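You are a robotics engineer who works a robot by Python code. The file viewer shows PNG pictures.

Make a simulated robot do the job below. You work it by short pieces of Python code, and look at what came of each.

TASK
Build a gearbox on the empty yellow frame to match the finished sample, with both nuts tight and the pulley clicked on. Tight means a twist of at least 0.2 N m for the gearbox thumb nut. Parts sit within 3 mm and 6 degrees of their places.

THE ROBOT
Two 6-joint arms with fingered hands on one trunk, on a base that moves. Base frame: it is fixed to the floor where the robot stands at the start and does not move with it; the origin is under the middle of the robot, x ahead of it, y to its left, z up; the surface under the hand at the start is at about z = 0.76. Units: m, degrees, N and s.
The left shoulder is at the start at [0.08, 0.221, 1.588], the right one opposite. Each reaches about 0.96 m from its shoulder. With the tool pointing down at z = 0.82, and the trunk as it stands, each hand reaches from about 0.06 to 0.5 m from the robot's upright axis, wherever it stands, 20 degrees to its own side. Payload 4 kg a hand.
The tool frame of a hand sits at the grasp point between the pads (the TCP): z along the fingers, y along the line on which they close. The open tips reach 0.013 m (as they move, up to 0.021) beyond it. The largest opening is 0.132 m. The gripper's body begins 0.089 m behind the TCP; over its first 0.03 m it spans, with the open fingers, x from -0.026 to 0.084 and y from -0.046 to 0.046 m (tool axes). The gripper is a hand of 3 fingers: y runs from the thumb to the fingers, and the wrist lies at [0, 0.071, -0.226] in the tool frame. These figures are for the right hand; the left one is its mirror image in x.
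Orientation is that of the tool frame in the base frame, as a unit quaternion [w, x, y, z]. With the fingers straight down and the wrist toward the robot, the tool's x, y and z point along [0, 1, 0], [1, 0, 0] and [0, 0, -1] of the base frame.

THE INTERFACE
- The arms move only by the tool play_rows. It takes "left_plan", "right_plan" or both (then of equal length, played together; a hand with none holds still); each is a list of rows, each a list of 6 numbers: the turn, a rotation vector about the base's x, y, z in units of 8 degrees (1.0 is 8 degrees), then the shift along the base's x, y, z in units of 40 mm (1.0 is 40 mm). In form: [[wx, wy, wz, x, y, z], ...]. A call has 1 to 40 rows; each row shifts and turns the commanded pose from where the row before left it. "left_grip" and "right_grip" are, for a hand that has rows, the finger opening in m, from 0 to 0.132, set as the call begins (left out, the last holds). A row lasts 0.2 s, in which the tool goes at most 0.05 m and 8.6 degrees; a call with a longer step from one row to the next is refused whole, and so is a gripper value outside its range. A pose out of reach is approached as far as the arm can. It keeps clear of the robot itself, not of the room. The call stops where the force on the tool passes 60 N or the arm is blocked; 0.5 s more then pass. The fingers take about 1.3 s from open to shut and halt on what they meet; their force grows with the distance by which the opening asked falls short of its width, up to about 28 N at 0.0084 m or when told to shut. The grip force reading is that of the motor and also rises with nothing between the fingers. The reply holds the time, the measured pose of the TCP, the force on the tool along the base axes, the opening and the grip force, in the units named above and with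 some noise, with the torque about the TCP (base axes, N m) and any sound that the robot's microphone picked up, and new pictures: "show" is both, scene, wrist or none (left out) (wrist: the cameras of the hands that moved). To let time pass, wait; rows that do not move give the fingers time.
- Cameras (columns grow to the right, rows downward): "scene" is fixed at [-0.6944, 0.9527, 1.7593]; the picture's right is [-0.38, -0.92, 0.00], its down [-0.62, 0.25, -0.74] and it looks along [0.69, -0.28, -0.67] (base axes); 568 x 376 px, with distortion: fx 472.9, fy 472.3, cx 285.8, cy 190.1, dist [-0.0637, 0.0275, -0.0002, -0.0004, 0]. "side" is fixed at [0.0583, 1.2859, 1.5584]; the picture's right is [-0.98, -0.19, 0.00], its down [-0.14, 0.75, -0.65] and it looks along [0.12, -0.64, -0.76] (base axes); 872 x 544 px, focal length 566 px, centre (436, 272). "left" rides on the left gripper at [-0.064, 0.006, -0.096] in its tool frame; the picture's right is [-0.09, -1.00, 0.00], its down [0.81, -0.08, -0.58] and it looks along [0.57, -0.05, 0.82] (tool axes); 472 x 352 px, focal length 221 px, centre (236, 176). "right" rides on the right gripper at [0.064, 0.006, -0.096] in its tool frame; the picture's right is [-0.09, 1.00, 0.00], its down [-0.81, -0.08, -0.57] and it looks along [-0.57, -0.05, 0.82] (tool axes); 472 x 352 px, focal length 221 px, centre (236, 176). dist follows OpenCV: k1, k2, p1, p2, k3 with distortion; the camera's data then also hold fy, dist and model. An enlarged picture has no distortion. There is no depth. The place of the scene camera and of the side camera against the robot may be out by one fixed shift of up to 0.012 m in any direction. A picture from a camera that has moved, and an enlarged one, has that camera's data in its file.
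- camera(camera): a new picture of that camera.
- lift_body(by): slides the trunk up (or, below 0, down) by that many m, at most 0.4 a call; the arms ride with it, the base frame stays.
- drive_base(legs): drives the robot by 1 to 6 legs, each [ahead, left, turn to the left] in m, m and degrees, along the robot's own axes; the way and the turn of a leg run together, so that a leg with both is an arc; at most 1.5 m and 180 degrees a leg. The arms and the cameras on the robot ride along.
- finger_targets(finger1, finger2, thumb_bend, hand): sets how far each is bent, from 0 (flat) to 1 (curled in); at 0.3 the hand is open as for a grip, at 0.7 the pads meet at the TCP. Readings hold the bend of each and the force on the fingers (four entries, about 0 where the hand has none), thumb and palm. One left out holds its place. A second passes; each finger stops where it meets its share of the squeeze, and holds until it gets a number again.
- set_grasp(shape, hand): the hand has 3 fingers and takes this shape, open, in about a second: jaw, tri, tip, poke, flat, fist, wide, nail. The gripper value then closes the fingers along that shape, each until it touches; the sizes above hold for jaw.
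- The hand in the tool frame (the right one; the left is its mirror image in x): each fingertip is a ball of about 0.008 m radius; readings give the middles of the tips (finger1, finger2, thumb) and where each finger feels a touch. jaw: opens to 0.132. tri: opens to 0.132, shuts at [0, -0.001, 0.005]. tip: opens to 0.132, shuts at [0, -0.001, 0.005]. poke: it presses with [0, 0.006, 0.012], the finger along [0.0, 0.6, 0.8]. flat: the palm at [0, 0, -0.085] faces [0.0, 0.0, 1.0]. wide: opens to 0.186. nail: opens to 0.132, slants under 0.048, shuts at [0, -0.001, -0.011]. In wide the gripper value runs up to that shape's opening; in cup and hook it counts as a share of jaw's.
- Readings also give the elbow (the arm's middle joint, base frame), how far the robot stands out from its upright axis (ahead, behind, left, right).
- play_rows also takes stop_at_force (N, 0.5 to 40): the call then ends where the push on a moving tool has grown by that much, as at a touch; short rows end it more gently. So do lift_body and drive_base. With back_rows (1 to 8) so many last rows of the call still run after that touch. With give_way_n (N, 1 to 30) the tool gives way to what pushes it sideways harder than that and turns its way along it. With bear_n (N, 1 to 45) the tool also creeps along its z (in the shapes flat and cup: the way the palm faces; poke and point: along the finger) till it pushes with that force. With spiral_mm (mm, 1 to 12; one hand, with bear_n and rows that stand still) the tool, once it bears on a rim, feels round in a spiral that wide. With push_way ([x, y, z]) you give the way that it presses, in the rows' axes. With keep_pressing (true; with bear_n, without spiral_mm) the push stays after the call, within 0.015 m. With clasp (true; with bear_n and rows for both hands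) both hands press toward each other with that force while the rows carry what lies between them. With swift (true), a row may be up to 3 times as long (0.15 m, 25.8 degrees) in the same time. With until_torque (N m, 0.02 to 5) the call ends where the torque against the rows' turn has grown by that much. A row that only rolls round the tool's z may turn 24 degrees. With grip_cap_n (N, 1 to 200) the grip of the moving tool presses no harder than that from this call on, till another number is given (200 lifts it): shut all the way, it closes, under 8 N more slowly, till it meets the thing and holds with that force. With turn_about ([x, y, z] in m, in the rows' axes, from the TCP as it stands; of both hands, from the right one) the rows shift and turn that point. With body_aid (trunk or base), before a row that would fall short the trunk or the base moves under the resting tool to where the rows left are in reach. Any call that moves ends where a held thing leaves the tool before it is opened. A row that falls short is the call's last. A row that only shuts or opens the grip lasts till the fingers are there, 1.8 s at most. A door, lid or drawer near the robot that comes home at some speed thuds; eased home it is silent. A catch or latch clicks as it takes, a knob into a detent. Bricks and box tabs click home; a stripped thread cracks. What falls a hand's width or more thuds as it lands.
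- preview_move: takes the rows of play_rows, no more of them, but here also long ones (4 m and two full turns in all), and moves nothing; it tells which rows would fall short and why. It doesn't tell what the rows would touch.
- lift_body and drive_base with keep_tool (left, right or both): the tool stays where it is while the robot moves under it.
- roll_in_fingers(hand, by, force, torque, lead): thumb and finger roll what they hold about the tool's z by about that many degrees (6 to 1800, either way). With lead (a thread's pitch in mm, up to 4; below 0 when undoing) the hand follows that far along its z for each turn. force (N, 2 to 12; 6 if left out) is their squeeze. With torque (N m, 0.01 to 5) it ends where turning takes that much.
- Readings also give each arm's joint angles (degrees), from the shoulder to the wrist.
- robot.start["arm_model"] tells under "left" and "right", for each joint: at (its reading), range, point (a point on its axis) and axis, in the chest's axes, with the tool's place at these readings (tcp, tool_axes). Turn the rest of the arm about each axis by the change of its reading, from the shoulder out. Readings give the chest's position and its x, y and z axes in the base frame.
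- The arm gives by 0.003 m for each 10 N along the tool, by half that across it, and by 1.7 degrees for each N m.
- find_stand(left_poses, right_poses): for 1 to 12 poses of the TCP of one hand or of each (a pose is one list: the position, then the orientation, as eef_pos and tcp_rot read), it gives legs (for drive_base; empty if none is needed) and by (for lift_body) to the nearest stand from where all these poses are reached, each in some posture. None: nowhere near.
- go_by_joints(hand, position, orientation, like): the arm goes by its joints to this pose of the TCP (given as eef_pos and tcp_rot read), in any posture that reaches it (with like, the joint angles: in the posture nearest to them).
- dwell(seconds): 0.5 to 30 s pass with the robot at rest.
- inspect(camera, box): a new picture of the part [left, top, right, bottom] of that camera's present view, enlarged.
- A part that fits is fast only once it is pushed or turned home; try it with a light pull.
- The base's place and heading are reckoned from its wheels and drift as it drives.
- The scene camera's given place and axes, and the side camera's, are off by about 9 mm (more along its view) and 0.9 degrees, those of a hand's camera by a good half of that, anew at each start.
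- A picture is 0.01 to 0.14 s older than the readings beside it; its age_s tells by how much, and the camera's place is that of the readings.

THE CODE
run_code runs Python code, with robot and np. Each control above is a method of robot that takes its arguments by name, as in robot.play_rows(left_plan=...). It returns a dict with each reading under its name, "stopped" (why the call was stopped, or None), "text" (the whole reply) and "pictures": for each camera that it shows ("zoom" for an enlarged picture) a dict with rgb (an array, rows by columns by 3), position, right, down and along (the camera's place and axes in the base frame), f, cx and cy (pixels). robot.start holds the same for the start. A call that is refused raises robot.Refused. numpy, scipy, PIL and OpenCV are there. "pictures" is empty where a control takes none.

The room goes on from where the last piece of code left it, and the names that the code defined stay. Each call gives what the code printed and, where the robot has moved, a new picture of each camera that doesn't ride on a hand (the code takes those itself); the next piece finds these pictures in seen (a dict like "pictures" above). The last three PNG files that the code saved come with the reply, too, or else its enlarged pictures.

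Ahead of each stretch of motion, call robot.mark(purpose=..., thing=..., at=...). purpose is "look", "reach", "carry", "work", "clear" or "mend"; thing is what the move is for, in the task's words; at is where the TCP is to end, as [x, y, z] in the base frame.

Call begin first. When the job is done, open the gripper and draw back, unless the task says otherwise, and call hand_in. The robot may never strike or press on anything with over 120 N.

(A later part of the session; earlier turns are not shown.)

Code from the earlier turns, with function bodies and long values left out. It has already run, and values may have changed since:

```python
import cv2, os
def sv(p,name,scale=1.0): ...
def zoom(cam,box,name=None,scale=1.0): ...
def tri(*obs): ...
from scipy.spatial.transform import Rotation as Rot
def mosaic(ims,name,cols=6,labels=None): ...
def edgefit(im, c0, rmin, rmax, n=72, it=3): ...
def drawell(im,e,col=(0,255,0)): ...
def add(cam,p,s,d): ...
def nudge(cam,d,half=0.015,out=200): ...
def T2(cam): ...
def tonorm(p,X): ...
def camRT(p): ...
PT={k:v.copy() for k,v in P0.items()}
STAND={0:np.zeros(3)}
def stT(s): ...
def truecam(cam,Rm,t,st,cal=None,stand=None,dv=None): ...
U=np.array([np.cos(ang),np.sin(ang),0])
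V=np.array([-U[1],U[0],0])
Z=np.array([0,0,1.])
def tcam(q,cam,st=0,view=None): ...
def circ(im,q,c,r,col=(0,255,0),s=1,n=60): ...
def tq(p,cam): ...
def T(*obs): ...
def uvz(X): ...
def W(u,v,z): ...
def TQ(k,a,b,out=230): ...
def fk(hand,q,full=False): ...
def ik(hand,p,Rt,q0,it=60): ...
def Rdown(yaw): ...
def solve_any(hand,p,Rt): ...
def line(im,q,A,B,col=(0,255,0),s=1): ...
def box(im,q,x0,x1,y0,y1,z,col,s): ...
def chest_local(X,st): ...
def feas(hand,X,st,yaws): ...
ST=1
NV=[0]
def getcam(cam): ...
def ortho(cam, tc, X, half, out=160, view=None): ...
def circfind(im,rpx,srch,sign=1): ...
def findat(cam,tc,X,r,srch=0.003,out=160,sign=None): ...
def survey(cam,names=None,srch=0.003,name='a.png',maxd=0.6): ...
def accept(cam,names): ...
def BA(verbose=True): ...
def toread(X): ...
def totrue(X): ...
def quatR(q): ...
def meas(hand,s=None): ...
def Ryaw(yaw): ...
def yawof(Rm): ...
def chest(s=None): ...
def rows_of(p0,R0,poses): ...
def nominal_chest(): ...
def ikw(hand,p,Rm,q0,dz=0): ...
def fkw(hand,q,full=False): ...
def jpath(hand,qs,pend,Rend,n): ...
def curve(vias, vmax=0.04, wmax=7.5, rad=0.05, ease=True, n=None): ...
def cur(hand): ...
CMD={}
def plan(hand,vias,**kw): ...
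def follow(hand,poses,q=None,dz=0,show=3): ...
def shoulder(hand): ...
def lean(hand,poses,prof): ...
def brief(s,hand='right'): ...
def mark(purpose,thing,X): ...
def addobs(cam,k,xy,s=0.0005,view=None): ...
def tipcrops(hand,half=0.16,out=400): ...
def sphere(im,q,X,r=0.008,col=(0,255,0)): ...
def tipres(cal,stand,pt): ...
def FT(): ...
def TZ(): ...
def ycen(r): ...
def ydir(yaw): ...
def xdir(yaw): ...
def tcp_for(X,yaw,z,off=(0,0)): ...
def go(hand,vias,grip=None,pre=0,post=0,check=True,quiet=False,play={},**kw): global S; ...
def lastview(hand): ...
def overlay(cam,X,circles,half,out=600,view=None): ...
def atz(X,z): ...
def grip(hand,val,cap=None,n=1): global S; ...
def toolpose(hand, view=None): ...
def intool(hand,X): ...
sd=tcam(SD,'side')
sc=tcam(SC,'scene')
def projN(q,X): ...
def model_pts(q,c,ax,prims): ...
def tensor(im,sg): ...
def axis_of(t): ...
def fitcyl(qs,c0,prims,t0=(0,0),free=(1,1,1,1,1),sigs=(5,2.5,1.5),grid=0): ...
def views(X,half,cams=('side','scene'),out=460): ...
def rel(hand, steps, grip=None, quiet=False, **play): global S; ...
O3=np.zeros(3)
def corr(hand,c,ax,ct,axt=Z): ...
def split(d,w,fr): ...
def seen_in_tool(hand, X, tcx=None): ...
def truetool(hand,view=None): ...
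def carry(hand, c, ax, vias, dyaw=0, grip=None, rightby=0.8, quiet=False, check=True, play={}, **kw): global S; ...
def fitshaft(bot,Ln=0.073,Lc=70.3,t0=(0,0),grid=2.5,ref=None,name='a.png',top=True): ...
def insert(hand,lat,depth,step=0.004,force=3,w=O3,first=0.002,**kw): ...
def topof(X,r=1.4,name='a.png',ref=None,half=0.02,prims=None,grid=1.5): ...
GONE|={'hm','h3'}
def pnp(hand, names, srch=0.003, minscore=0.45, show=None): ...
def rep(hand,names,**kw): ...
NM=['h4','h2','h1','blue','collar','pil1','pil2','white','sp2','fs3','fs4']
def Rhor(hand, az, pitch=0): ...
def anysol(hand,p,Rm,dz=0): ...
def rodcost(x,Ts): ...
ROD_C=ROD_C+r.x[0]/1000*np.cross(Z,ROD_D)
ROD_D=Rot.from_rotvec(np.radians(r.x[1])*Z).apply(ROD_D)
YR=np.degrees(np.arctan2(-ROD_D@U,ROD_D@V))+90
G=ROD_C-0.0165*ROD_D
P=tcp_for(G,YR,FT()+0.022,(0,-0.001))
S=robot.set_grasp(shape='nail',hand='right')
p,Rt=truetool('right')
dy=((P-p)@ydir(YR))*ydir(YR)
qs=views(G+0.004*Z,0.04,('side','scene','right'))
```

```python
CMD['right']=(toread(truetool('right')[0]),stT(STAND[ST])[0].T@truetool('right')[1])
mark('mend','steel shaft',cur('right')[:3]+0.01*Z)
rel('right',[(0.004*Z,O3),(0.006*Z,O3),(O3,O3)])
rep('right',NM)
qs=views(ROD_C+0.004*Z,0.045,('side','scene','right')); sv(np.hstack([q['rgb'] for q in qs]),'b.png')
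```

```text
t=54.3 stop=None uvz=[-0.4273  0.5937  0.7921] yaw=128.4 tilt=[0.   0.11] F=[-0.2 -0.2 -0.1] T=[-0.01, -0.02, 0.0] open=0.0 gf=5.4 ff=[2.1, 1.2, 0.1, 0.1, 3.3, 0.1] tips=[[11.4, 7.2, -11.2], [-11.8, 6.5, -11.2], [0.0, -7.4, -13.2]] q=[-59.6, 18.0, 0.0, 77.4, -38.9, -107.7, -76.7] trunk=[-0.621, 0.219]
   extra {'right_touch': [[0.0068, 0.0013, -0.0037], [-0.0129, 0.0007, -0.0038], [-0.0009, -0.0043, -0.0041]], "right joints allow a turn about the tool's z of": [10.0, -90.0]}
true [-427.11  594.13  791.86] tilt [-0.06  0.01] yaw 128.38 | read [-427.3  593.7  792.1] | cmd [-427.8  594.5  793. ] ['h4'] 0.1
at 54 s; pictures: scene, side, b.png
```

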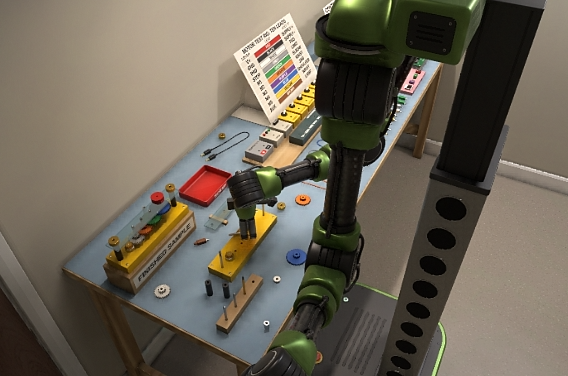

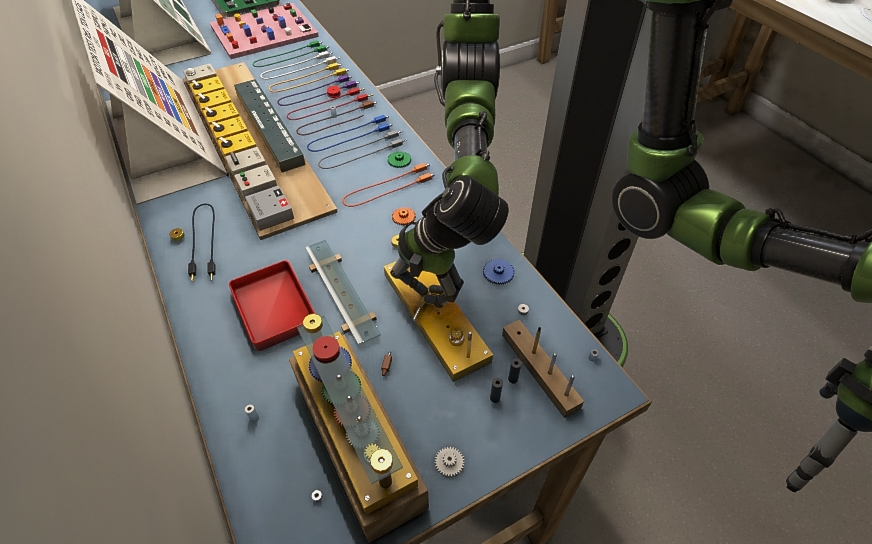

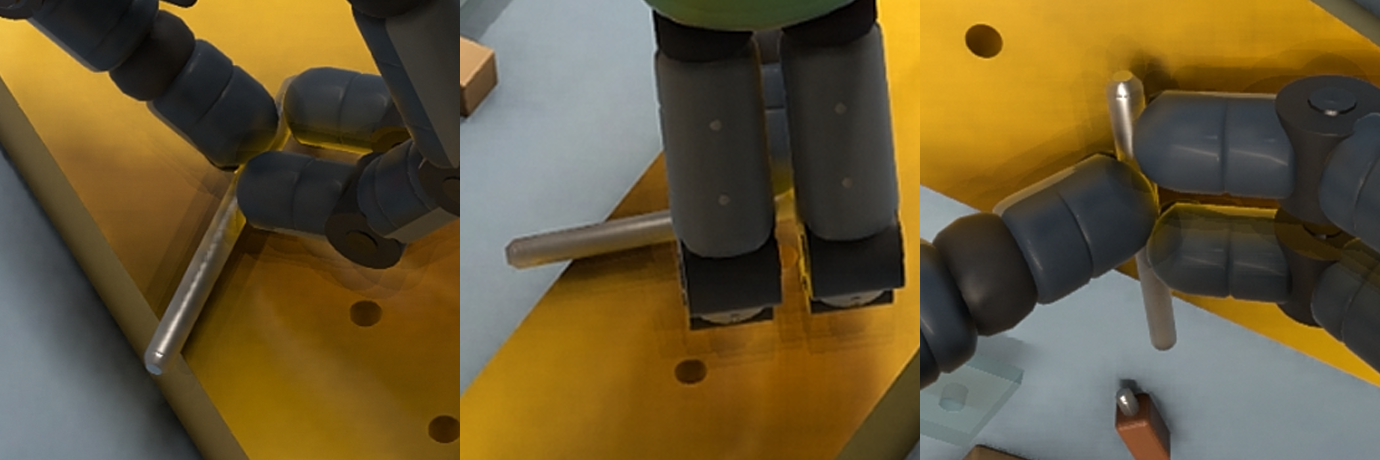

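```python
def fitrod(qs,end,ax,prims,show='a.png',grid=1.0):
    # general direction: fit in a frame whose z is the rod's axis
    global axis_of
    keep=axis_of; e=np.cross(ax,Z if abs(ax[2])<0.9 else V); e/=np.linalg.norm(e); f=np.cross(ax,e)
    def ao(t): a=ax+np.radians(t[0])*e+np.radians(t[1])*f; return a/np.linalg.norm(a)
    axis_of=ao
    try: F=fitcyl(qs,end,prims,sigs=(3,1.5,1.0),grid=grid)
    finally: axis_of=keep
    if show: sv(np.hstack(F['ims']),show)
    return F
end,r=tri((qs[0],154,368),(qs[1],48,253),(qs[2],242,347)); print(uvz(end-PT['h3']),r)
RP=[('sil',2.5,35,3),('circ',0,1.5),('circ',2.5,3),('sil',62,70.5,3)]
p,Rt=truetool('right')
F=fitrod(qs,end,-ROD_D,RP); print(F['score'],'end in tool',Rt.T@(F['c']-p)*1000,'axis',Rt.T@F['ax'],'at x=0',Rt.T@(F['c']+0.053*F['ax']-p)*1000)
S=robot.dwell(seconds=2.0); brief(S); p,Rt=rep('right',NM)
qs=views(ROD_C+0.004*Z,0.045,('side','scene','right'))
F=fitrod(qs,F['c'],F['ax'],RP,'b.png',0); print(F['score'],'end in tool',Rt.T@(F['c']-p)*1000,'axis',Rt.T@F['ax'],'at x=0',Rt.T@(F['c']+0.053*F['ax']-p)*1000)
```

```text
[-0.0297  0.0441  0.0072] [0.0004, 0.0002, 0.0004]
0.5412857886004061 end in tool [-52.0393  -1.1609  -1.9571] axis [ 0.9985 -0.0129 -0.0532] at x=0 [ 0.8812 -1.8439 -4.7777]
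t=56.3 stop=None uvz=[-0.4276  0.5937  0.7923] yaw=128.4 tilt=[0.   0.11] F=[-0.6 -0.1  0.1] T=[0.01, 0.03, -0.01] open=0.0 gf=5.1 ff=[2.0, 1.2, 0.1, 0.0, 3.5, 0.1] tips=[[11.4, 7.2, -11.2], [-11.8, 6.5, -11.2], [0.0, -7.4, -13.2]] q=[-59.6, 18.0, 0.0, 77.4, -38.9, -107.7, -76.7] trunk=[-0.621, 0.219]
   extra {'left_mean force': [-0.05, -0.27, 0.16], 'right_mean force': [0.0, 0.01, -0.17], 'right_touch': [[0.0068, 0.0005, -0.0047], [-0.0132, 0.001, -0.0037], [-0.0011, -0.0042, -0.0041]]}
true [-427.32  594.17  792.01] tilt [-0.06 -0.01] yaw 128.39 | read [-427.6  593.7  792.3] | cmd [-427.8  594.5  793. ] ['h4'] 0.1
0.5367664356047862 end in tool [-51.9113  -1.2394  -1.9805] axis [ 0.9984 -0.0116 -0.0557] at x=0 [ 1.0029 -1.8522 -4.9322]
at 56 s; pictures: scene, side, a.png, b.png
```

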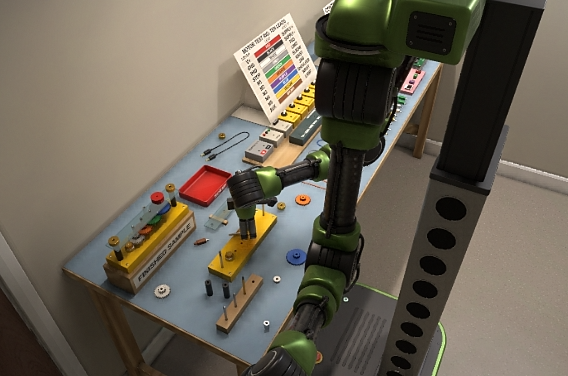

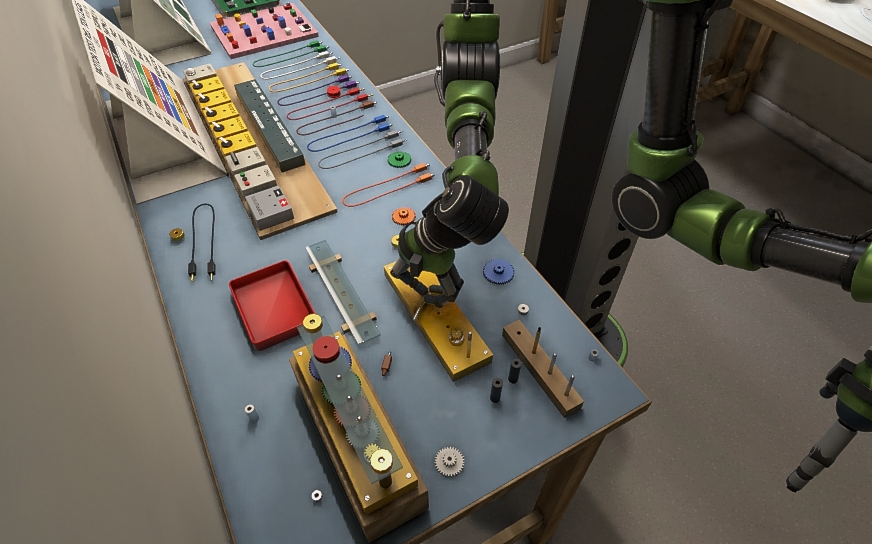

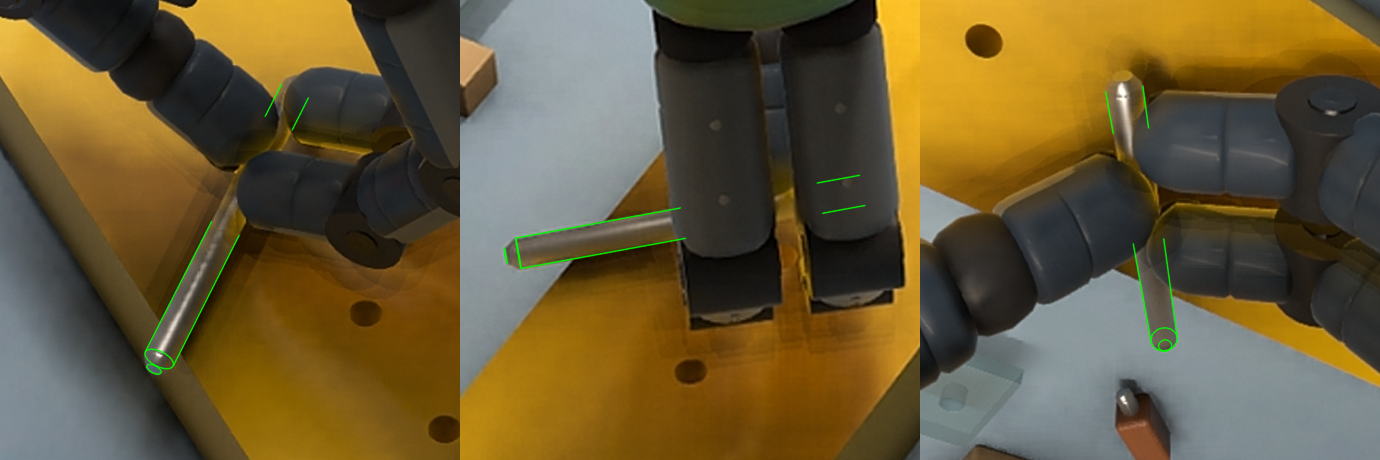

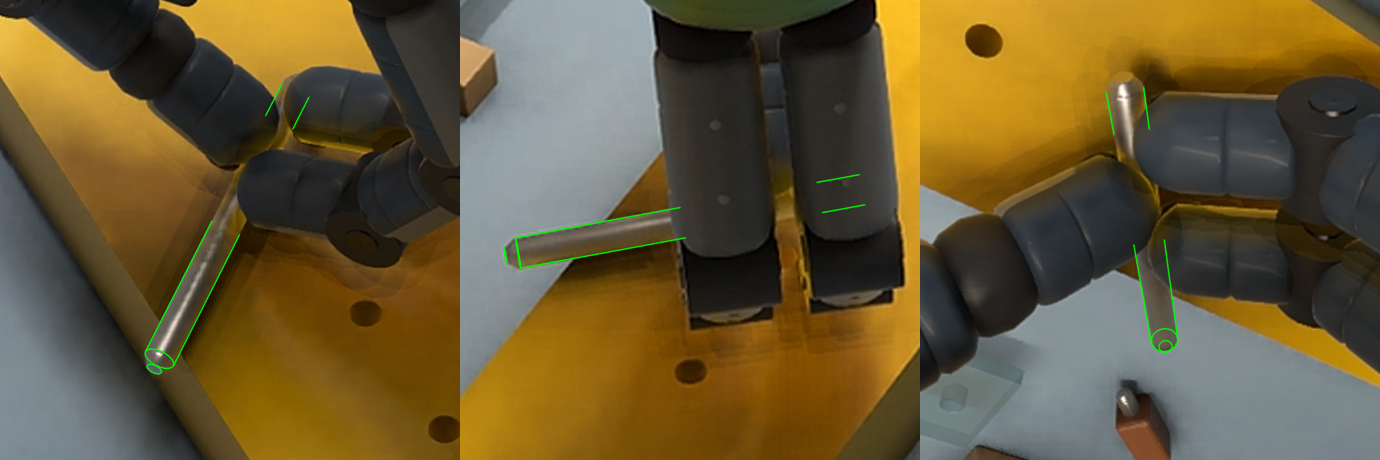

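```python
ROD_END=Rt.T@(F['c']-p); ROD_AX=Rt.T@F['ax']
def body(hand,q,op=0.02):
    p,Rm,pts=fkw(hand,q,True); sx=1 if hand=='right' else -1; _,_,_,axs=fk(hand,q,True); c,A=nominal_chest(); axs=axs@A.T
    y=op/2+0.008; L_=[((0.012,y,0.003),0.009),((-0.012,y,0.003),0.009),((0,-y,0.003),0.009)]
    for zz,yy,r in((-0.018,y+0.022,0.012),(-0.04,y*0.6+0.034,0.013),(-0.07,y*0.3+0.035,0.014)): L_+=[((0.012,yy,zz),r),((-0.012,yy,zz),r),((0,-yy,zz),r)]
    L_+=[((0,0.018,-0.105),0.03),((0,-0.018,-0.105),0.03),((0,0,-0.135),0.042),((0,0.02,-0.165),0.042),((0.066*sx,0.006,-0.108),0.022),((0.045*sx,0.006,-0.125),0.018)]
    B=[(p+Rm@np.array(a),r) for a,r in L_]
    w=pts[5]; B+=[(pts[6],0.04),(w+0.025*axs[5],0.048),(w-0.025*axs[5],0.048)]
    B+=[(pts[3]+(w-pts[3])*t,0.042) for t in(0.25,0.4,0.55,0.7,0.85)]+[(pts[3],0.068)]
    return [(totrue(a),r) for a,r in B]
ims=[]
for cam,b,bx in(('side',sd,[360,20,700,330]),('scene',sc,[190,110,400,280])):
    q=tcam(zoom(cam,bx),cam); k=600/q['rgb'].shape[0]; q=dict(q); q['rgb']=cv2.resize(q['rgb'],None,fx=k,fy=k,interpolation=cv2.INTER_CUBIC); q['f']*=k;q['cx']*=k;q['cy']*=k
    im=q['rgb'].copy()
    for X,r in body('right',S['right_joint angles'],0.0): sphere(im,q,X,r)
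    sv(im,cam+'.png',1.4)
```

```text
at 56 s; pictures: side.png, scene.png
```

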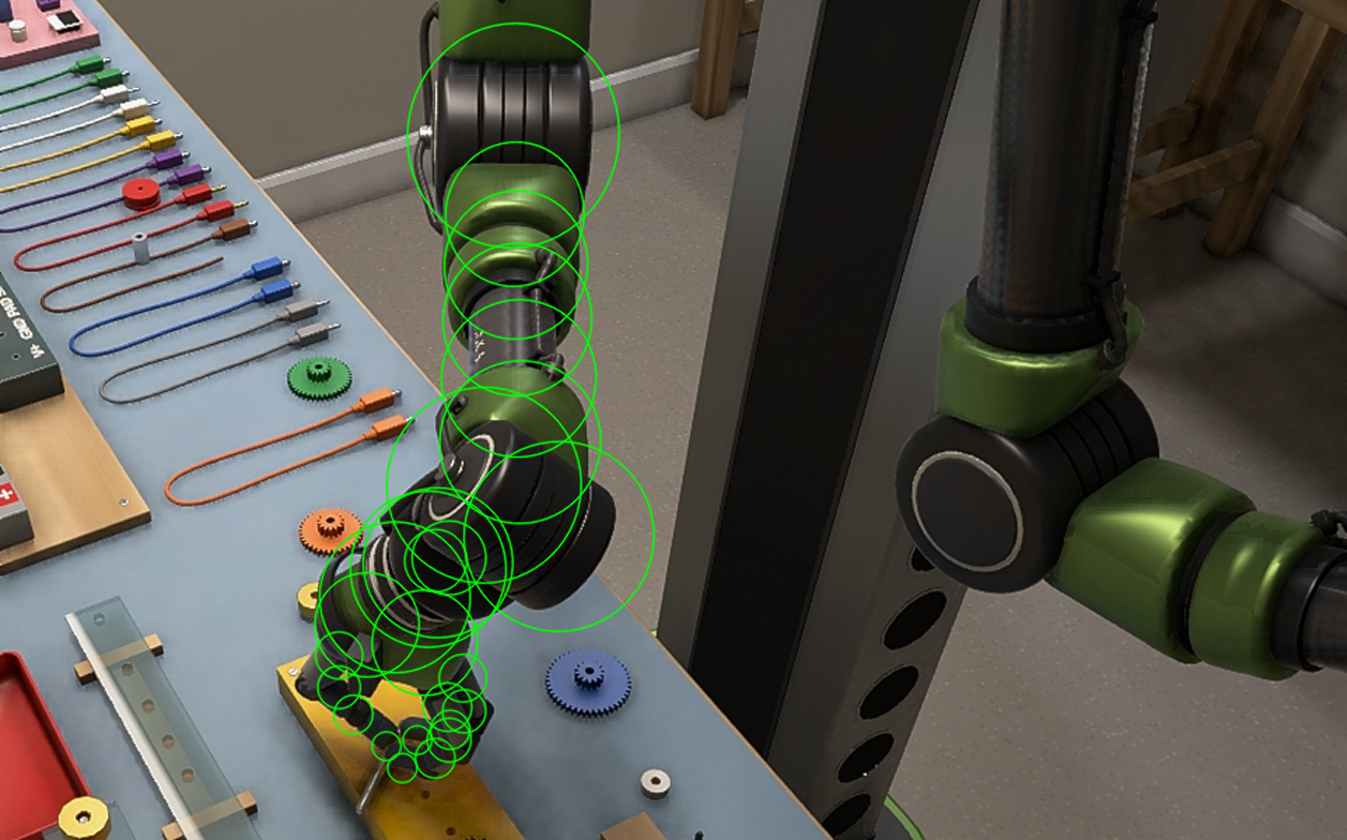

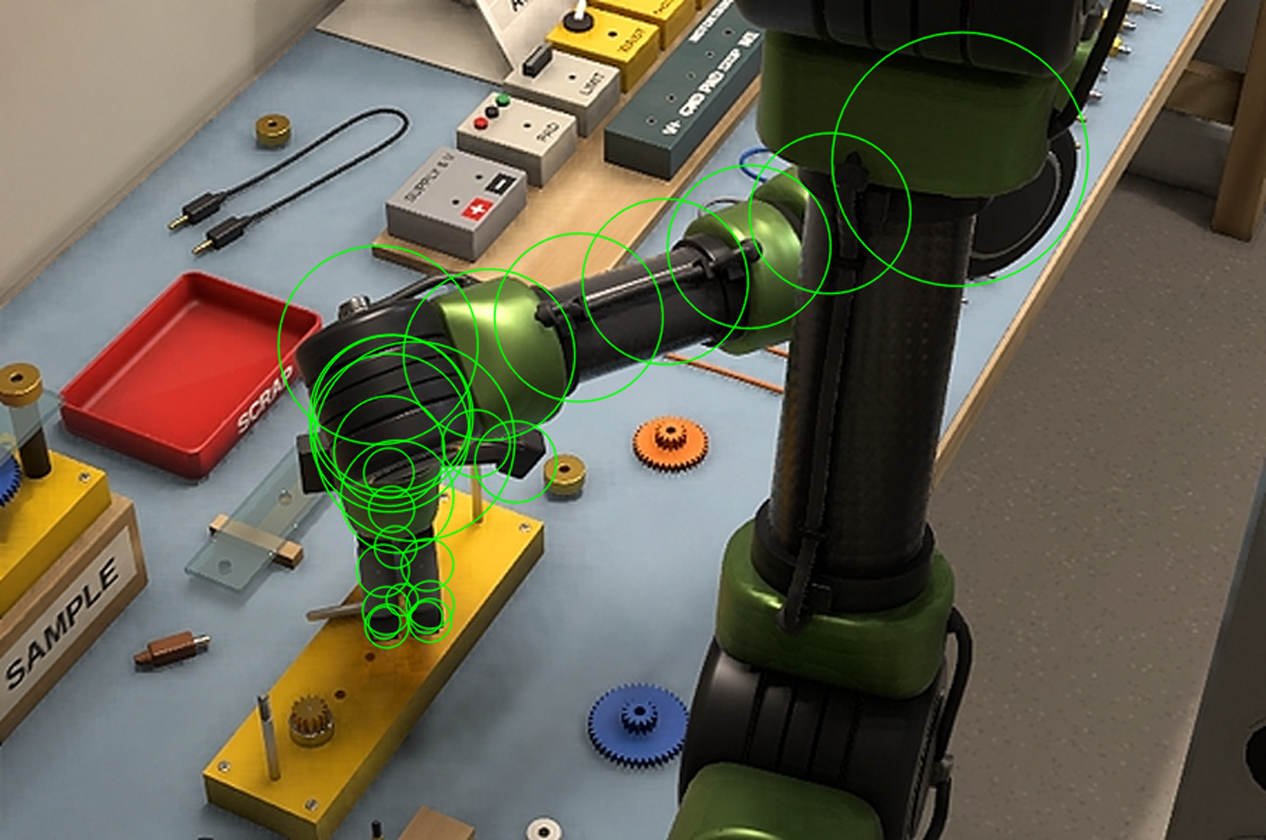

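```python
_body=body
def body(hand,q,op=0.02):
    p,Rm=fkw(hand,q); sx=1 if hand=='right' else -1
    return _body(hand,q,op)+[(totrue(p+Rm@np.array([-0.032*sx,0.005,-0.15])),0.022)]
def bx(u0,u1,v0,v1,z1): return ('box',np.array([u0,v0,0.72]),np.array([u1,v1,z1]))
def cyl(X,r,z1): return ('cyl',uvz(X)[:2],r,z1)
def obstacles():
    o=dict(table=bx(-0.76,0.95,0.375,1.0,TZ()+0.002),frame=bx(-0.575,-0.323,0.555,0.628,FT()),sample=bx(-0.722,-0.458,0.755,0.84,0.858),sampletop=bx(-0.716,-0.465,0.775,0.82,0.936),wall=('box',np.array([-2,0.998,0]),np.array([2,1.2,3])),rack=bx(-0.71,-0.535,0.478,0.513,0.786),
      rig=bx(-0.09,0.5,0.63,0.86,0.825),sign=bx(0.085,0.5,0.82,1.0,1.07),tray=bx(-0.39,-0.24,0.77,0.9,0.79),stA=cyl(PT['stA'],0.004,PT['stA'][2]),stB=cyl(PT['stB'],0.004,PT['stB'][2]))
    for k,r in dict(sb=.004,s2=.004,s3=.004,pil1=.008,pil2=.008,blue=.029,orange=.024,nutA=.013,collar=.01,sp2=.007,white=.022,green=.027,sp4=.007,sp5=.007).items():
        if k not in GONE: o[k]=cyl(PT[k],r,PT[k][2])
    o.update(PLACED); return o
PLACED={'motor':cyl(PT['hm'],0.012,FT()+0.019)}
def clear(B,skip=()):
    best=(9,None,None)
    for n,o in obstacles().items():
        if n in skip: continue
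        for i,(X,r) in enumerate(B):
            x=uvz(X)
            if o[0]=='box': d=np.linalg.norm(np.maximum(np.maximum(o[1]-x,x-o[2]),0))-r
            else: d=np.hypot(max(np.linalg.norm(x[:2]-o[1])-o[2],0),max(x[2]-o[3],0))-r
            if d<best[0]: best=(d,n,i)
    return round(best[0]*1000),best[1],best[2]
def audit(hand,poses,op=0.02,held=(),show=3,skip=(),q=None):
    q=np.array(q if q is not None else S[hand+'_joint angles']); oth='left' if hand=='right' else 'right'; Bo=body(oth,S[oth+'_joint angles'],S[oth+'_opening'])
    _,_,pts=fkw(oth,S[oth+'_joint angles'],True); Bo+=[(totrue(pts[1]+(pts[3]-pts[1])*t),0.06) for t in(0,.25,.5,.75)]
    for i,(p,Rm) in enumerate(poses):
        q0=q; q,e=ikw(hand,p,Rm,q); B=body(hand,q,op); H=[(totrue(p+Rm@np.array(a)),r) for a,r in held]
        do=min(np.linalg.norm(a-b)-r-s for a,r in B for b,s in Bo)
        if i%show==0 or i==len(poses)-1 or e>0: print(i,uvz(totrue(p)).round(3),q.round().astype(int),'dq',round(np.abs(q-q0).max()),round(e,4),clear(B,skip),clear(H,skip) if H else '','other arm',round(do*1000))
    return q
def rodpose(hole,h,az):
    # tool pose (readings) that holds the shaft upright with its foot h over the hole
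    Rh=Rhor('right',az); ax=Rh@ROD_AX; w=np.cross(ax,Z); Rh=Rot.from_rotvec(w/np.linalg.norm(w)*np.arcsin(np.linalg.norm(w))).as_matrix()@Rh
    return toread(hole+h*Z)-Rh@ROD_END,Rh
HELD=[(ROD_END+ROD_AX*s,0.003) for s in np.linspace(0.003,0.07,6)]
for az in(0,8):
    pf,Rf=rodpose(PT['h3'],0.012,az); print(az,anysol('right',pf,Rf))
    qf,e=ikw('right',pf,Rf,[-72,-10,0,79,-130,-35,-136])
    qn=np.array(S['right_joint angles']); N=30
    Rs=[fkw('right',qn+(qf-qn)*s)[1] for s in np.linspace(0,1,N+1)]
    p0,R0=CMD['right']; e0=Rot.from_matrix(R0@Rs[0].T).as_rotvec()
    ts=np.linspace(0,1,N+1); Rs=[Rot.from_rotvec(e0*(1-t)).as_matrix()@R_ for t,R_ in zip(ts,Rs)]
    poses=[(p0+(pf-p0)*t+Z*0.05*np.sin(np.pi*t**0.7),R_) for t,R_ in zip(ts,Rs)][1:]
    audit('right',poses,0.004,HELD)
    rr=np.array(rows_of(p0,R0,poses)); print(np.linalg.norm(rr[:,:3],axis=1).max()*8)
```

```text
0 [[-76, -7, 0, 81, -107, -38, -154], [-76, -7, 0, 81, 73, 38, 26]]
0 [-0.428  0.595  0.809] [ -60   18    0   79  -42 -108  -81] dq 4 0.0 (10, 'frame', 0) (22, 'frame', 0) other arm 138
3 [-0.428  0.595  0.835] [ -63   17    0   83  -49 -105  -92] dq 4 0.0 (35, 'frame', 1) (47, 'frame', 0) other arm 114
6 [-0.428  0.595  0.852] [ -66   16    0   86  -56 -101 -103] dq 3 0.0 (49, 'frame', 1) (60, 'motor', 0) other arm 89
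9 [-0.427  0.595  0.862] [ -70   14    0   87  -62  -95 -112] dq 3 0.0 (58, 'frame', 1) (60, 'motor', 0) other arm 64
12 [-0.427  0.595  0.867] [ -72   12    0   87  -67  -88 -120] dq 3 0.0 (61, 'frame', 1) (58, 'motor', 0) other arm 42
15 [-0.427  0.596  0.869] [ -75   10    0   87  -73  -81 -128] dq 3 0.0 (60, 'frame', 1) (54, 'motor', 0) other arm 29
18 [-0.427  0.596  0.867] [ -77    7    0   86  -78  -73 -136] dq 3 0.0 (57, 'frame', 4) (49, 'frame', 0) other arm 33
21 [-0.427  0.596  0.864] [ -79    3    0   84  -84  -64 -142] dq 3 0.0 (52, 'frame', 4) (38, 'frame', 0) other arm 41
24 [-0.427  0.596  0.859] [ -79    0    0   83  -91  -55 -148] dq 3 0.0 (46, 'frame', 4) (26, 'frame', 0) other arm 65
27 [-0.427  0.596  0.854] [ -78   -4    0   82  -99  -45 -153] dq 3 0.0 (42, 'frame', 4) (17, 'frame', 0) other arm 101
29 [-0.427  0.596  0.851] [ -76   -7    0   81 -107  -38 -154] dq 4 0.0 (28, 'blue', 27) (12, 'frame', 0) other arm 130
5.78196965492675
8 [[-72, -11, 0, 84, -117, -28, -146], [-72, -11, 0, 85, 63, 28, 34]]
0 [-0.428  0.595  0.809] [ -61   18    0   79  -42 -108  -81] dq 4 0.0 (10, 'frame', 0) (22, 'frame', 0) other arm 136
3 [-0.428  0.595  0.835] [ -64   16    0   84  -50 -105  -91] dq 3 0.0 (35, 'frame', 0) (49, 'frame', 0) other arm 107
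6 [-0.428  0.595  0.852] [ -68   14    0   87  -58  -99 -100] dq 3 0.0 (50, 'frame', 1) (61, 'motor', 0) other arm 80
9 [-0.428  0.595  0.862] [ -71   12    0   88  -65  -93 -108] dq 3 0.0 (58, 'frame', 1) (62, 'motor', 0) other arm 55
12 [-0.428  0.595  0.867] [ -74    9    0   89  -71  -85 -116] dq 3 0.0 (61, 'frame', 1) (59, 'motor', 0) other arm 37
15 [-0.427  0.596  0.869] [ -76    6    0   88  -77  -77 -123] dq 3 0.0 (60, 'frame', 4) (55, 'motor', 0) other arm 34
18 [-0.427  0.596  0.867] [ -78    3    0   87  -84  -68 -130] dq 3 0.0 (54, 'frame', 4) (50, 'frame', 0) other arm 42
21 [-0.427  0.596  0.864] [ -79   -1    0   86  -90  -58 -136] dq 3 0.0 (48, 'stB', 3) (38, 'frame', 0) other arm 60
24 [-0.427  0.596  0.859] [ -78   -4    0   85  -98  -48 -141] dq 4 0.0 (43, 'stB', 3) (27, 'frame', 0) other arm 91
27 [-0.427  0.596  0.854] [ -75   -8    0   85 -108  -36 -146] dq 4 0.0 (39, 'stB', 3) (17, 'frame', 0) other arm 130
29 [-0.427  0.597  0.851] [ -72  -11    0   85 -117  -28 -146] dq 5 0.0 (28, 'blue', 27) (12, 'frame', 0) other arm 157
6.023844818923744
at 56 s; pictures: none, as the robot has not moved
```

```python
pf,Rf=rodpose(PT['h3'],0.005,0); qf,e=ikw('right',pf,Rf,[-76,-7,0,81,-107,-38,-154]); N=28
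ts=np.linspace(0,1,N+1); ss=0.7*ts+0.3*ts*ts*(3-2*ts); sr=np.clip(ss/0.95,0,1)
Rs=[fkw('right',qn+(qf-qn)*s)[1] for s in sr]; p0,R0=CMD['right']; e0=Rot.from_matrix(R0@Rs[0].T).as_rotvec(); e1_=Rot.from_matrix(Rf@Rs[-1].T).as_rotvec()
poses=[(p0+(pf-p0)*t+Z*0.045*np.sin(np.pi*t**0.8)+(0.012*U+0.015*V)*np.sin(np.pi*min(1,t/0.9))**2,Rot.from_rotvec(e0*(1-t)+e1_*t).as_matrix()@R_) for t,R_ in zip(ss,Rs)][1:]
audit('right',poses,0.004,HELD,show=4)
rows=rows_of(p0,R0,poses)+[[0.]*6]*2
t=robot.preview_move(right_plan=rows)['text']; print(t)
if t.startswith('every'):
    mark('mend','steel shaft',totrue(pf))
    S=robot.play_rows(right_plan=rows); CMD['right']=poses[-1]; brief(S)
    F=fitshaft(PT['h3']+0.005*Z,ref=PT['h3'],grid=3)
```

```text
0 [-0.428  0.595  0.802] [ -60   18    0   78  -41 -107  -80] dq 3 0.0 (3, 'frame', 0) (15, 'frame', 0) other arm 139
4 [-0.425  0.599  0.829] [ -64   17    0   83  -51 -103  -94] dq 4 0.0 (28, 'frame', 1) (40, 'frame', 0) other arm 110
8 [-0.419  0.606  0.85 ] [ -67   14    0   86  -61  -94 -109] dq 4 0.0 (46, 'frame', 1) (55, 'frame', 0) other arm 80
12 [-0.415  0.61   0.861] [ -72   10    0   87  -70  -82 -124] dq 3 0.0 (49, 'stB', 0) (54, 'frame', 0) other arm 53
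16 [-0.419  0.606  0.862] [ -76    5    0   85  -80  -69 -136] dq 3 0.0 (45, 'stB', 3) (42, 'frame', 0) other arm 46
20 [-0.425  0.599  0.857] [ -79    0    0   82  -91  -56 -146] dq 3 0.0 (43, 'frame', 4) (25, 'frame', 0) other arm 64
24 [-0.427  0.596  0.849] [ -77   -5    0   80 -103  -42 -153] dq 4 0.0 (34, 'table', 20) (11, 'frame', 0) other arm 115
27 [-0.427  0.596  0.844] [ -76   -6    0   79 -109  -39 -152] dq 0 0.0 (21, 'blue', 27) (5, 'frame', 0) other arm 132
every row is in reach
right fingertips at the last pose, as now bent (base frame): [[0.184, 0.697, 0.855], [0.182, 0.696, 0.831], [0.173, 0.706, 0.843]]
t=62.5 stop=None uvz=[-0.4257  0.5958  0.844 ] yaw=270.3 tilt=[-0.3  57.21] F=[-0.9 -0.5  0.1] T=[0.02, 0.02, -0.02] open=0.0 gf=5.4 ff=[3.4, 0.0, 0.0, 0.1, 3.5, 0.0] tips=[[12.4, 6.6, -9.9], [-11.7, 4.6, -11.3], [0.0, -7.4, -13.2]] q=[-76.5, -6.8, 0.0, 79.8, -108.6, -38.7, -152.5] trunk=[-0.621, 0.219]
   extra {'left_mean force': [-0.07, -0.16, 0.33], 'right_mean force': [0.08, 0.0, -0.03], 'right_touch': [[0.0066, 0.0012, -0.0037], None, [0.0052, -0.0045, -0.0033]], "right joints allow a turn about the tool's z of": [110.0, -10.0]}
bottom [-2.82  1.21  8.67] tilt [ 0.15 -2.29] score 0.27
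at 63 s; pictures: scene, side, a.png
```

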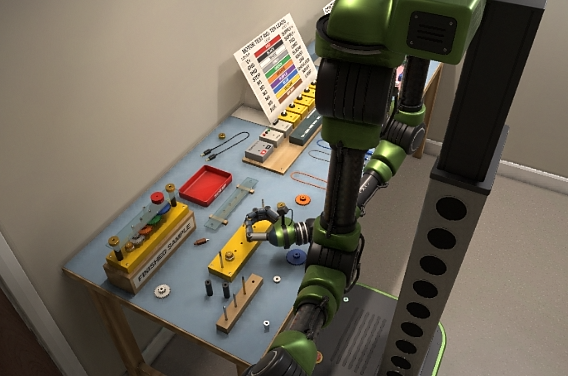

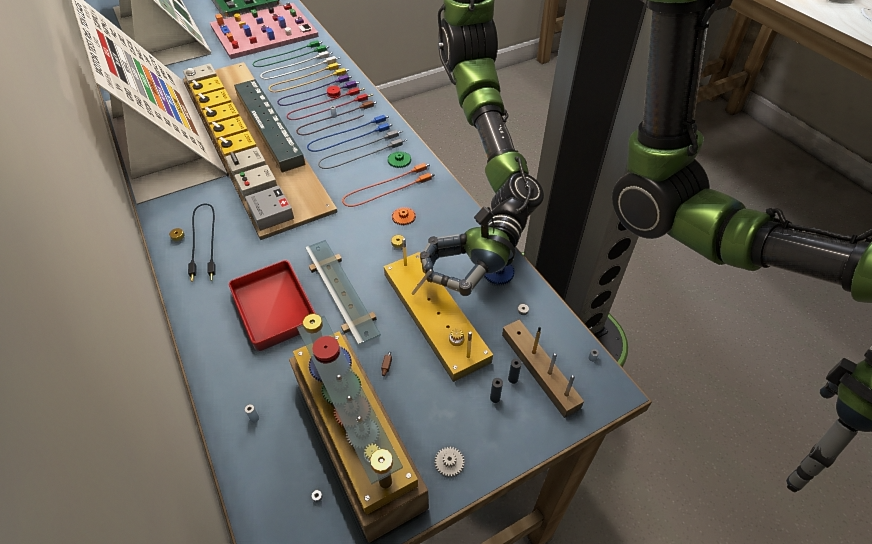

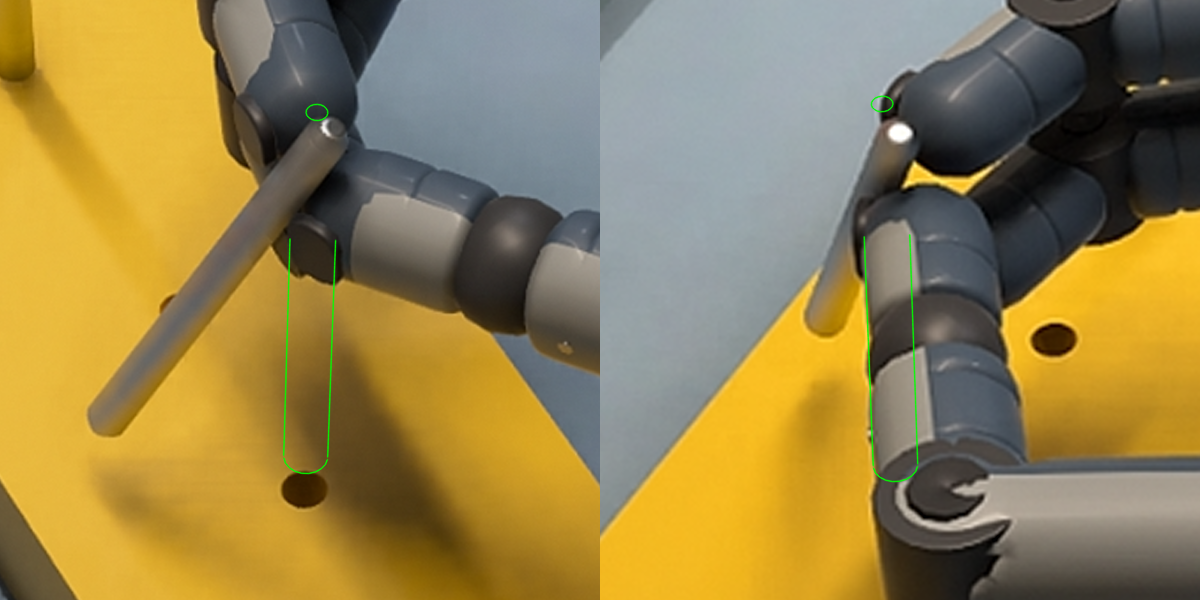

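```python
getcam('right');NV[0]+=1
qs=views(PT['h3']+0.045*Z+0.012*V,0.042,('side','scene','right'),out=460)
qq=views(PT['h3']+0.005*Z+0.0365*Z,0.040,out=600)
top,r=tri((qq[0],333,127),(qq[1],300,132)); b,r2=tri((qq[0],106,420),(qq[1],223,322)); ax=(top-b)/np.linalg.norm(top-b); print(r,r2,np.linalg.norm(top-b),uvz(ax))
RP2=[('sil',2.5,70.5,3),('circ',73,1.5),('front',2.5,3)]
F=fitrod(qs,top-0.073*ax,ax,RP2,'a.png',0.5); p,Rt=toolpose('right')
print(F['score'],uvz(F['c']-PT['h3'])*1000,uvz(F['ax']),'end in tool',Rt.T@(F['c']-p)*1000,'axis',Rt.T@F['ax'],'at 58',Rt.T@(F['c']+0.058*F['ax']-p)*1000)
q=views(totrue(meas('right')[0])+0.005*Z,0.02,('side','scene','right'),out=460); sv(np.hstack([x['rgb'] for x in q]),'b.png')
```

```text
[0.0, 0.0] [0.0003, 0.0003] 0.07133528576965405 [-0.2333 -0.3765  0.8966]
0.4962164652432282 [14.874  23.6649 11.5433] [-0.2366 -0.3788  0.8947] end in tool [-41.7679  14.0311  21.4689] axis [ 0.8685 -0.2471 -0.4296] at 58 [ 8.6078 -0.3013 -3.4483]
at 63 s; pictures: a.png, b.png
```

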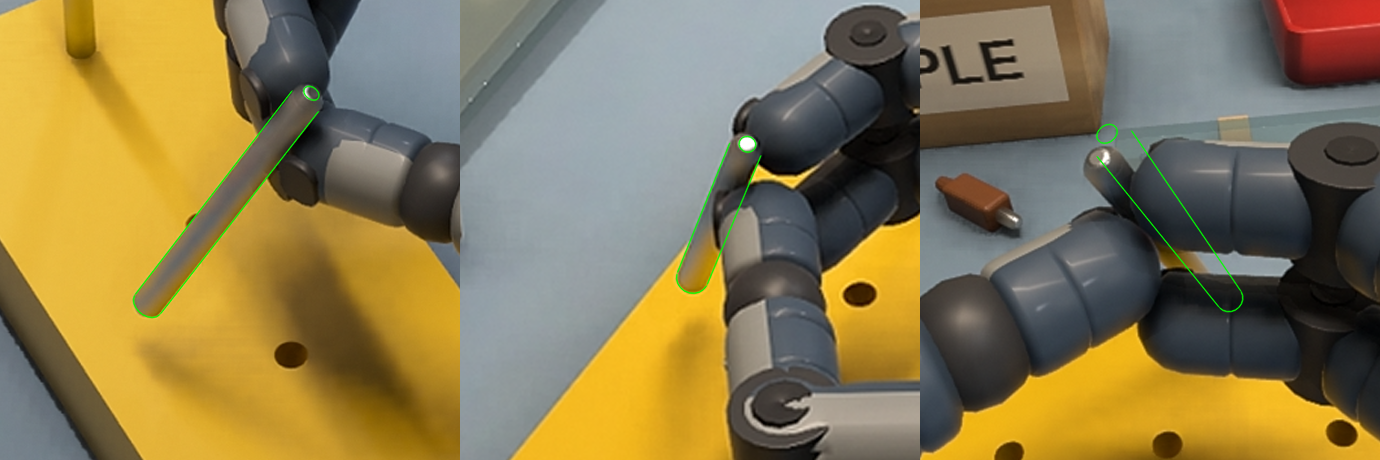

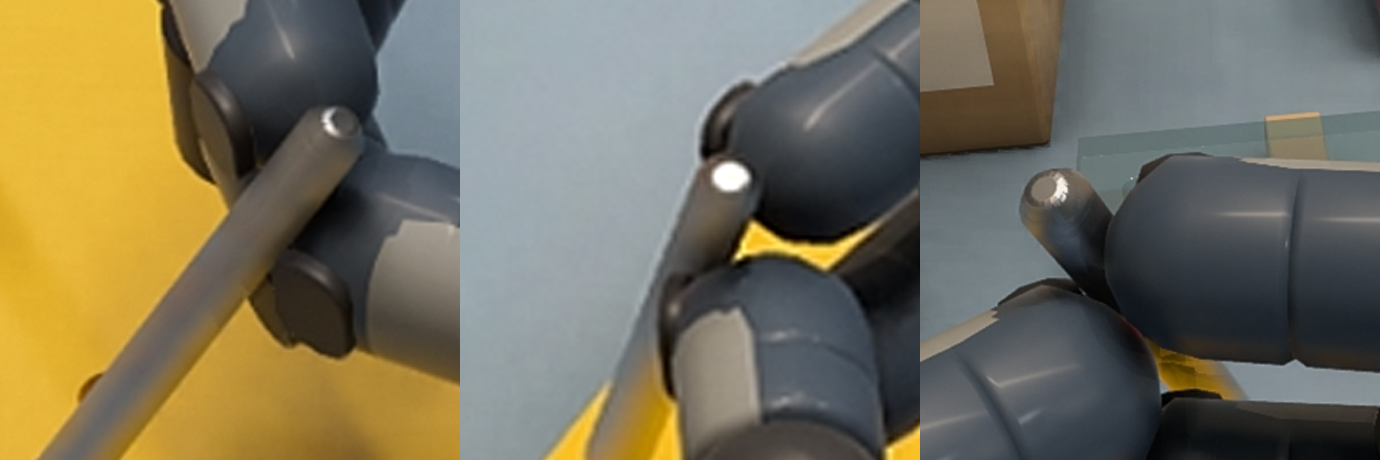

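```python
def rigid(hand,c,ax,tg,n,lift=0.0,yaw=0):
    p0,R0=CMD[hand]; A,b=stT(STAND[ST]); pt=totrue(p0); w=np.cross(ax,Z); w=w/(np.linalg.norm(w)+1e-12)*np.arcsin(np.linalg.norm(w)); poses=[]
    for t in np.linspace(0,1,n+1)[1:]:
        s=0.3*t+0.7*t*t*(3-2*t); Rd=Rot.from_rotvec(np.radians(yaw)*s*Z).as_matrix()@Rot.from_rotvec(w*s).as_matrix()
        poses.append((toread(c+(tg-c)*s+lift*np.sin(np.pi*s)*Z+Rd@(pt-c)),A.T@Rd@A@R0))
    return poses
poses=rigid('right',F['c'],F['ax'],PT['h3']+0.004*Z,10)
audit('right',poses,0.004,show=3)
rows=rows_of(*CMD['right'],poses)+[[0.]*6]*2
t=robot.preview_move(right_plan=rows)['text']; print(t)
if t.startswith('every'):
    mark('mend','steel shaft',totrue(poses[-1][0]))
    S=robot.play_rows(right_plan=rows); CMD['right']=poses[-1]; brief(S)
    F=fitshaft(PT['h3']+0.004*Z,ref=PT['h3'],grid=3)
```

```text
0 [-0.427  0.596  0.844] [ -76   -6    0   80 -107  -38 -153] dq 1 0.0 (24, 'blue', 27)  other arm 130
3 [-0.428  0.594  0.844] [ -76   -8    0   85  -99  -36 -154] dq 3 0.0 (34, 'frame', 4)  other arm 124
6 [-0.429  0.593  0.843] [ -74   -9    0   91  -87  -33 -156] dq 4 0.0 (33, 'frame', 4)  other arm 126
9 [-0.429  0.592  0.842] [ -73  -10    0   94  -80  -31 -157] dq 1 0.0 (31, 'frame', 1)  other arm 131
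every row is in reach
right fingertips at the last pose, as now bent (base frame): [[0.184, 0.699, 0.854], [0.171, 0.696, 0.834], [0.169, 0.706, 0.848]]
t=65.0 stop=None uvz=[-0.4288  0.5911  0.8411] yaw=267.2 tilt=[-3.65 51.64] F=[-0.6 -0.1 -0.3] T=[0.04, 0.03, -0.01] open=0.0 gf=4.8 ff=[3.1, 0.0, 0.1, 0.0, 3.5, 0.0] tips=[[12.4, 6.6, -9.9], [-11.7, 4.6, -11.3], [-0.5, -7.2, -11.5]] q=[-73.8, -10.7, 0.0, 94.9, -81.0, -30.9, -156.6] trunk=[-0.621, 0.219]
   extra {'left_mean force': [0.21, 0.1, -0.12], 'right_mean force': [-0.32, -0.09, 0.02], 'right_touch': [[0.0077, 0.001, -0.0031], None, [0.0045, -0.0048, -0.0028]], "right joints allow a turn about the tool's z of": [340.0, 0.0]}
bottom [-2.5   0.8   8.29] tilt [ 1.22 -1.41] score 0.46
at 65 s; pictures: scene, side, a.png
```

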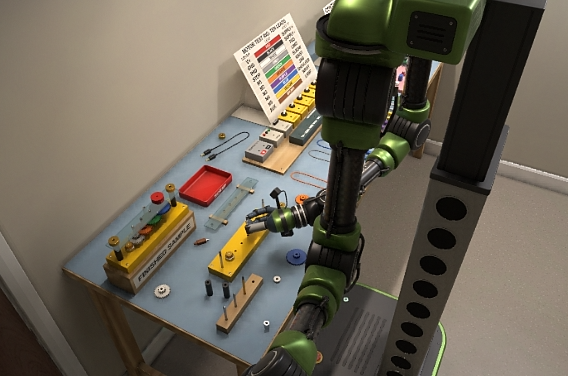

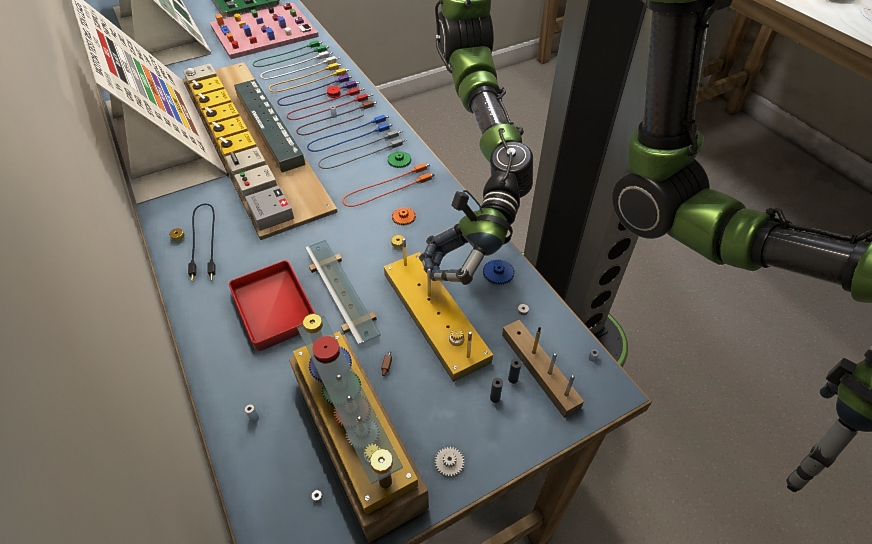

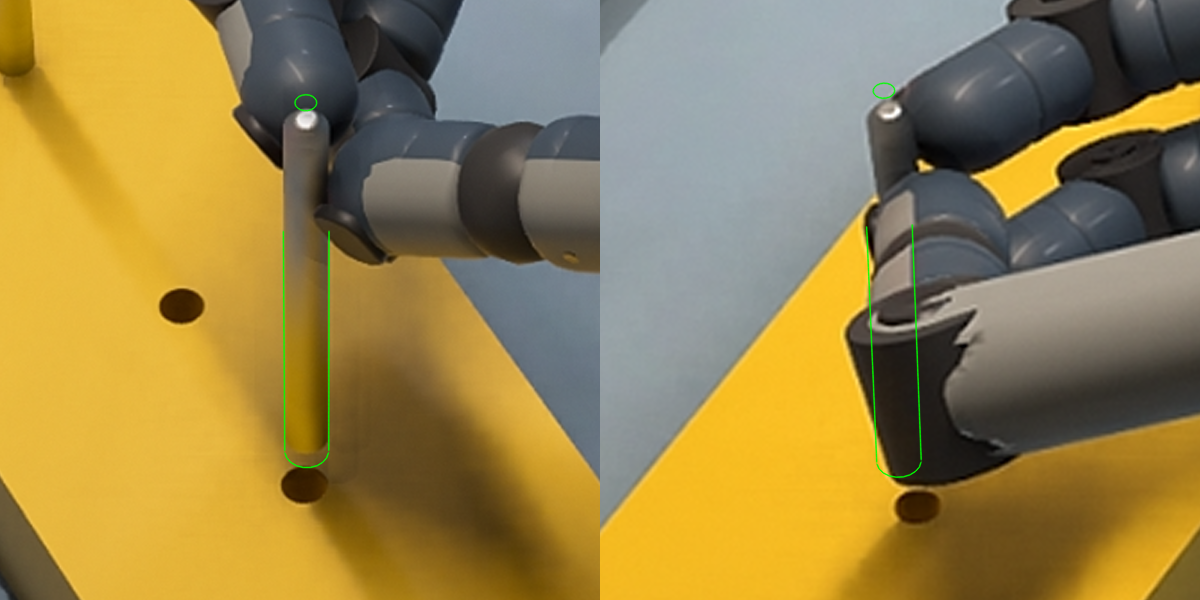

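```python
def bright(q,uv,rad=14):
    g=cv2.GaussianBlur(q['rgb'].astype(np.float32).mean(2),(0,0),3); Y,X=np.mgrid[:g.shape[0],:g.shape[1]]; m=np.hypot(X-uv[0],Y-uv[1])<rad; mx=g[m].max(); w=np.where(m&(g>mx-0.4*(mx-np.median(g[m]))),1,0); return np.array([(X*w).sum()/w.sum()+.5,(Y*w).sum()/w.sum()+.5])
def shaft2(topguess,ref,name='a.png',Lc=70.4,usescene=False):
    qt=views(topguess,0.008,out=300)
    Ft=fitcyl(qt,topguess,[('circ',0,1.5),('front',-2.5,3),('sil',-2.5,-7,3)],free=(1,1,1,0,0),sigs=(4,2.5),grid=1.2)
    qb=views(Ft['c']-0.05*Z,0.022,('side','scene') if usescene else ('side',),out=600)
    Fb=fitcyl(qb,Ft['c'],[('sil',-45,-Lc,3),('front',-Lc,3),('front',-Lc,3)],free=(0,0,0,1,1),sigs=(5,2.5,1.5),grid=3)
    bot=Fb['c']-0.073*Fb['ax']; print('top',(uvz(Ft['c']-ref)*1000).round(2),'bottom',(uvz(bot-ref)*1000).round(2),'tilt',Fb['tilt'].round(2),round(Ft['score'],2),round(Fb['score'],2))
    sv(np.hstack([np.vstack(Ft['ims'])]+Fb['ims']),name); return dict(top=Ft['c'],c=bot,ax=Fb['ax'])
qq=views(PT['h3']+0.004*Z+0.0365*Z,0.040,out=600)
top,r=tri((qq[0],306,119),(qq[1],290,111)); print(r)
F=shaft2(top,PT['h3'])
getcam('right');NV[0]+=1; sv(views(PT['h3']+0.02*Z,0.04,('right',),out=700)[0],'b.png')
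```

```text
[0.0001, 0.0001]
top [-0.31 -1.22 77.09] bottom [ 3.04 -2.13  4.17] tilt [-2.63  0.72] 0.56 0.78
at 65 s; pictures: a.png, b.png
```

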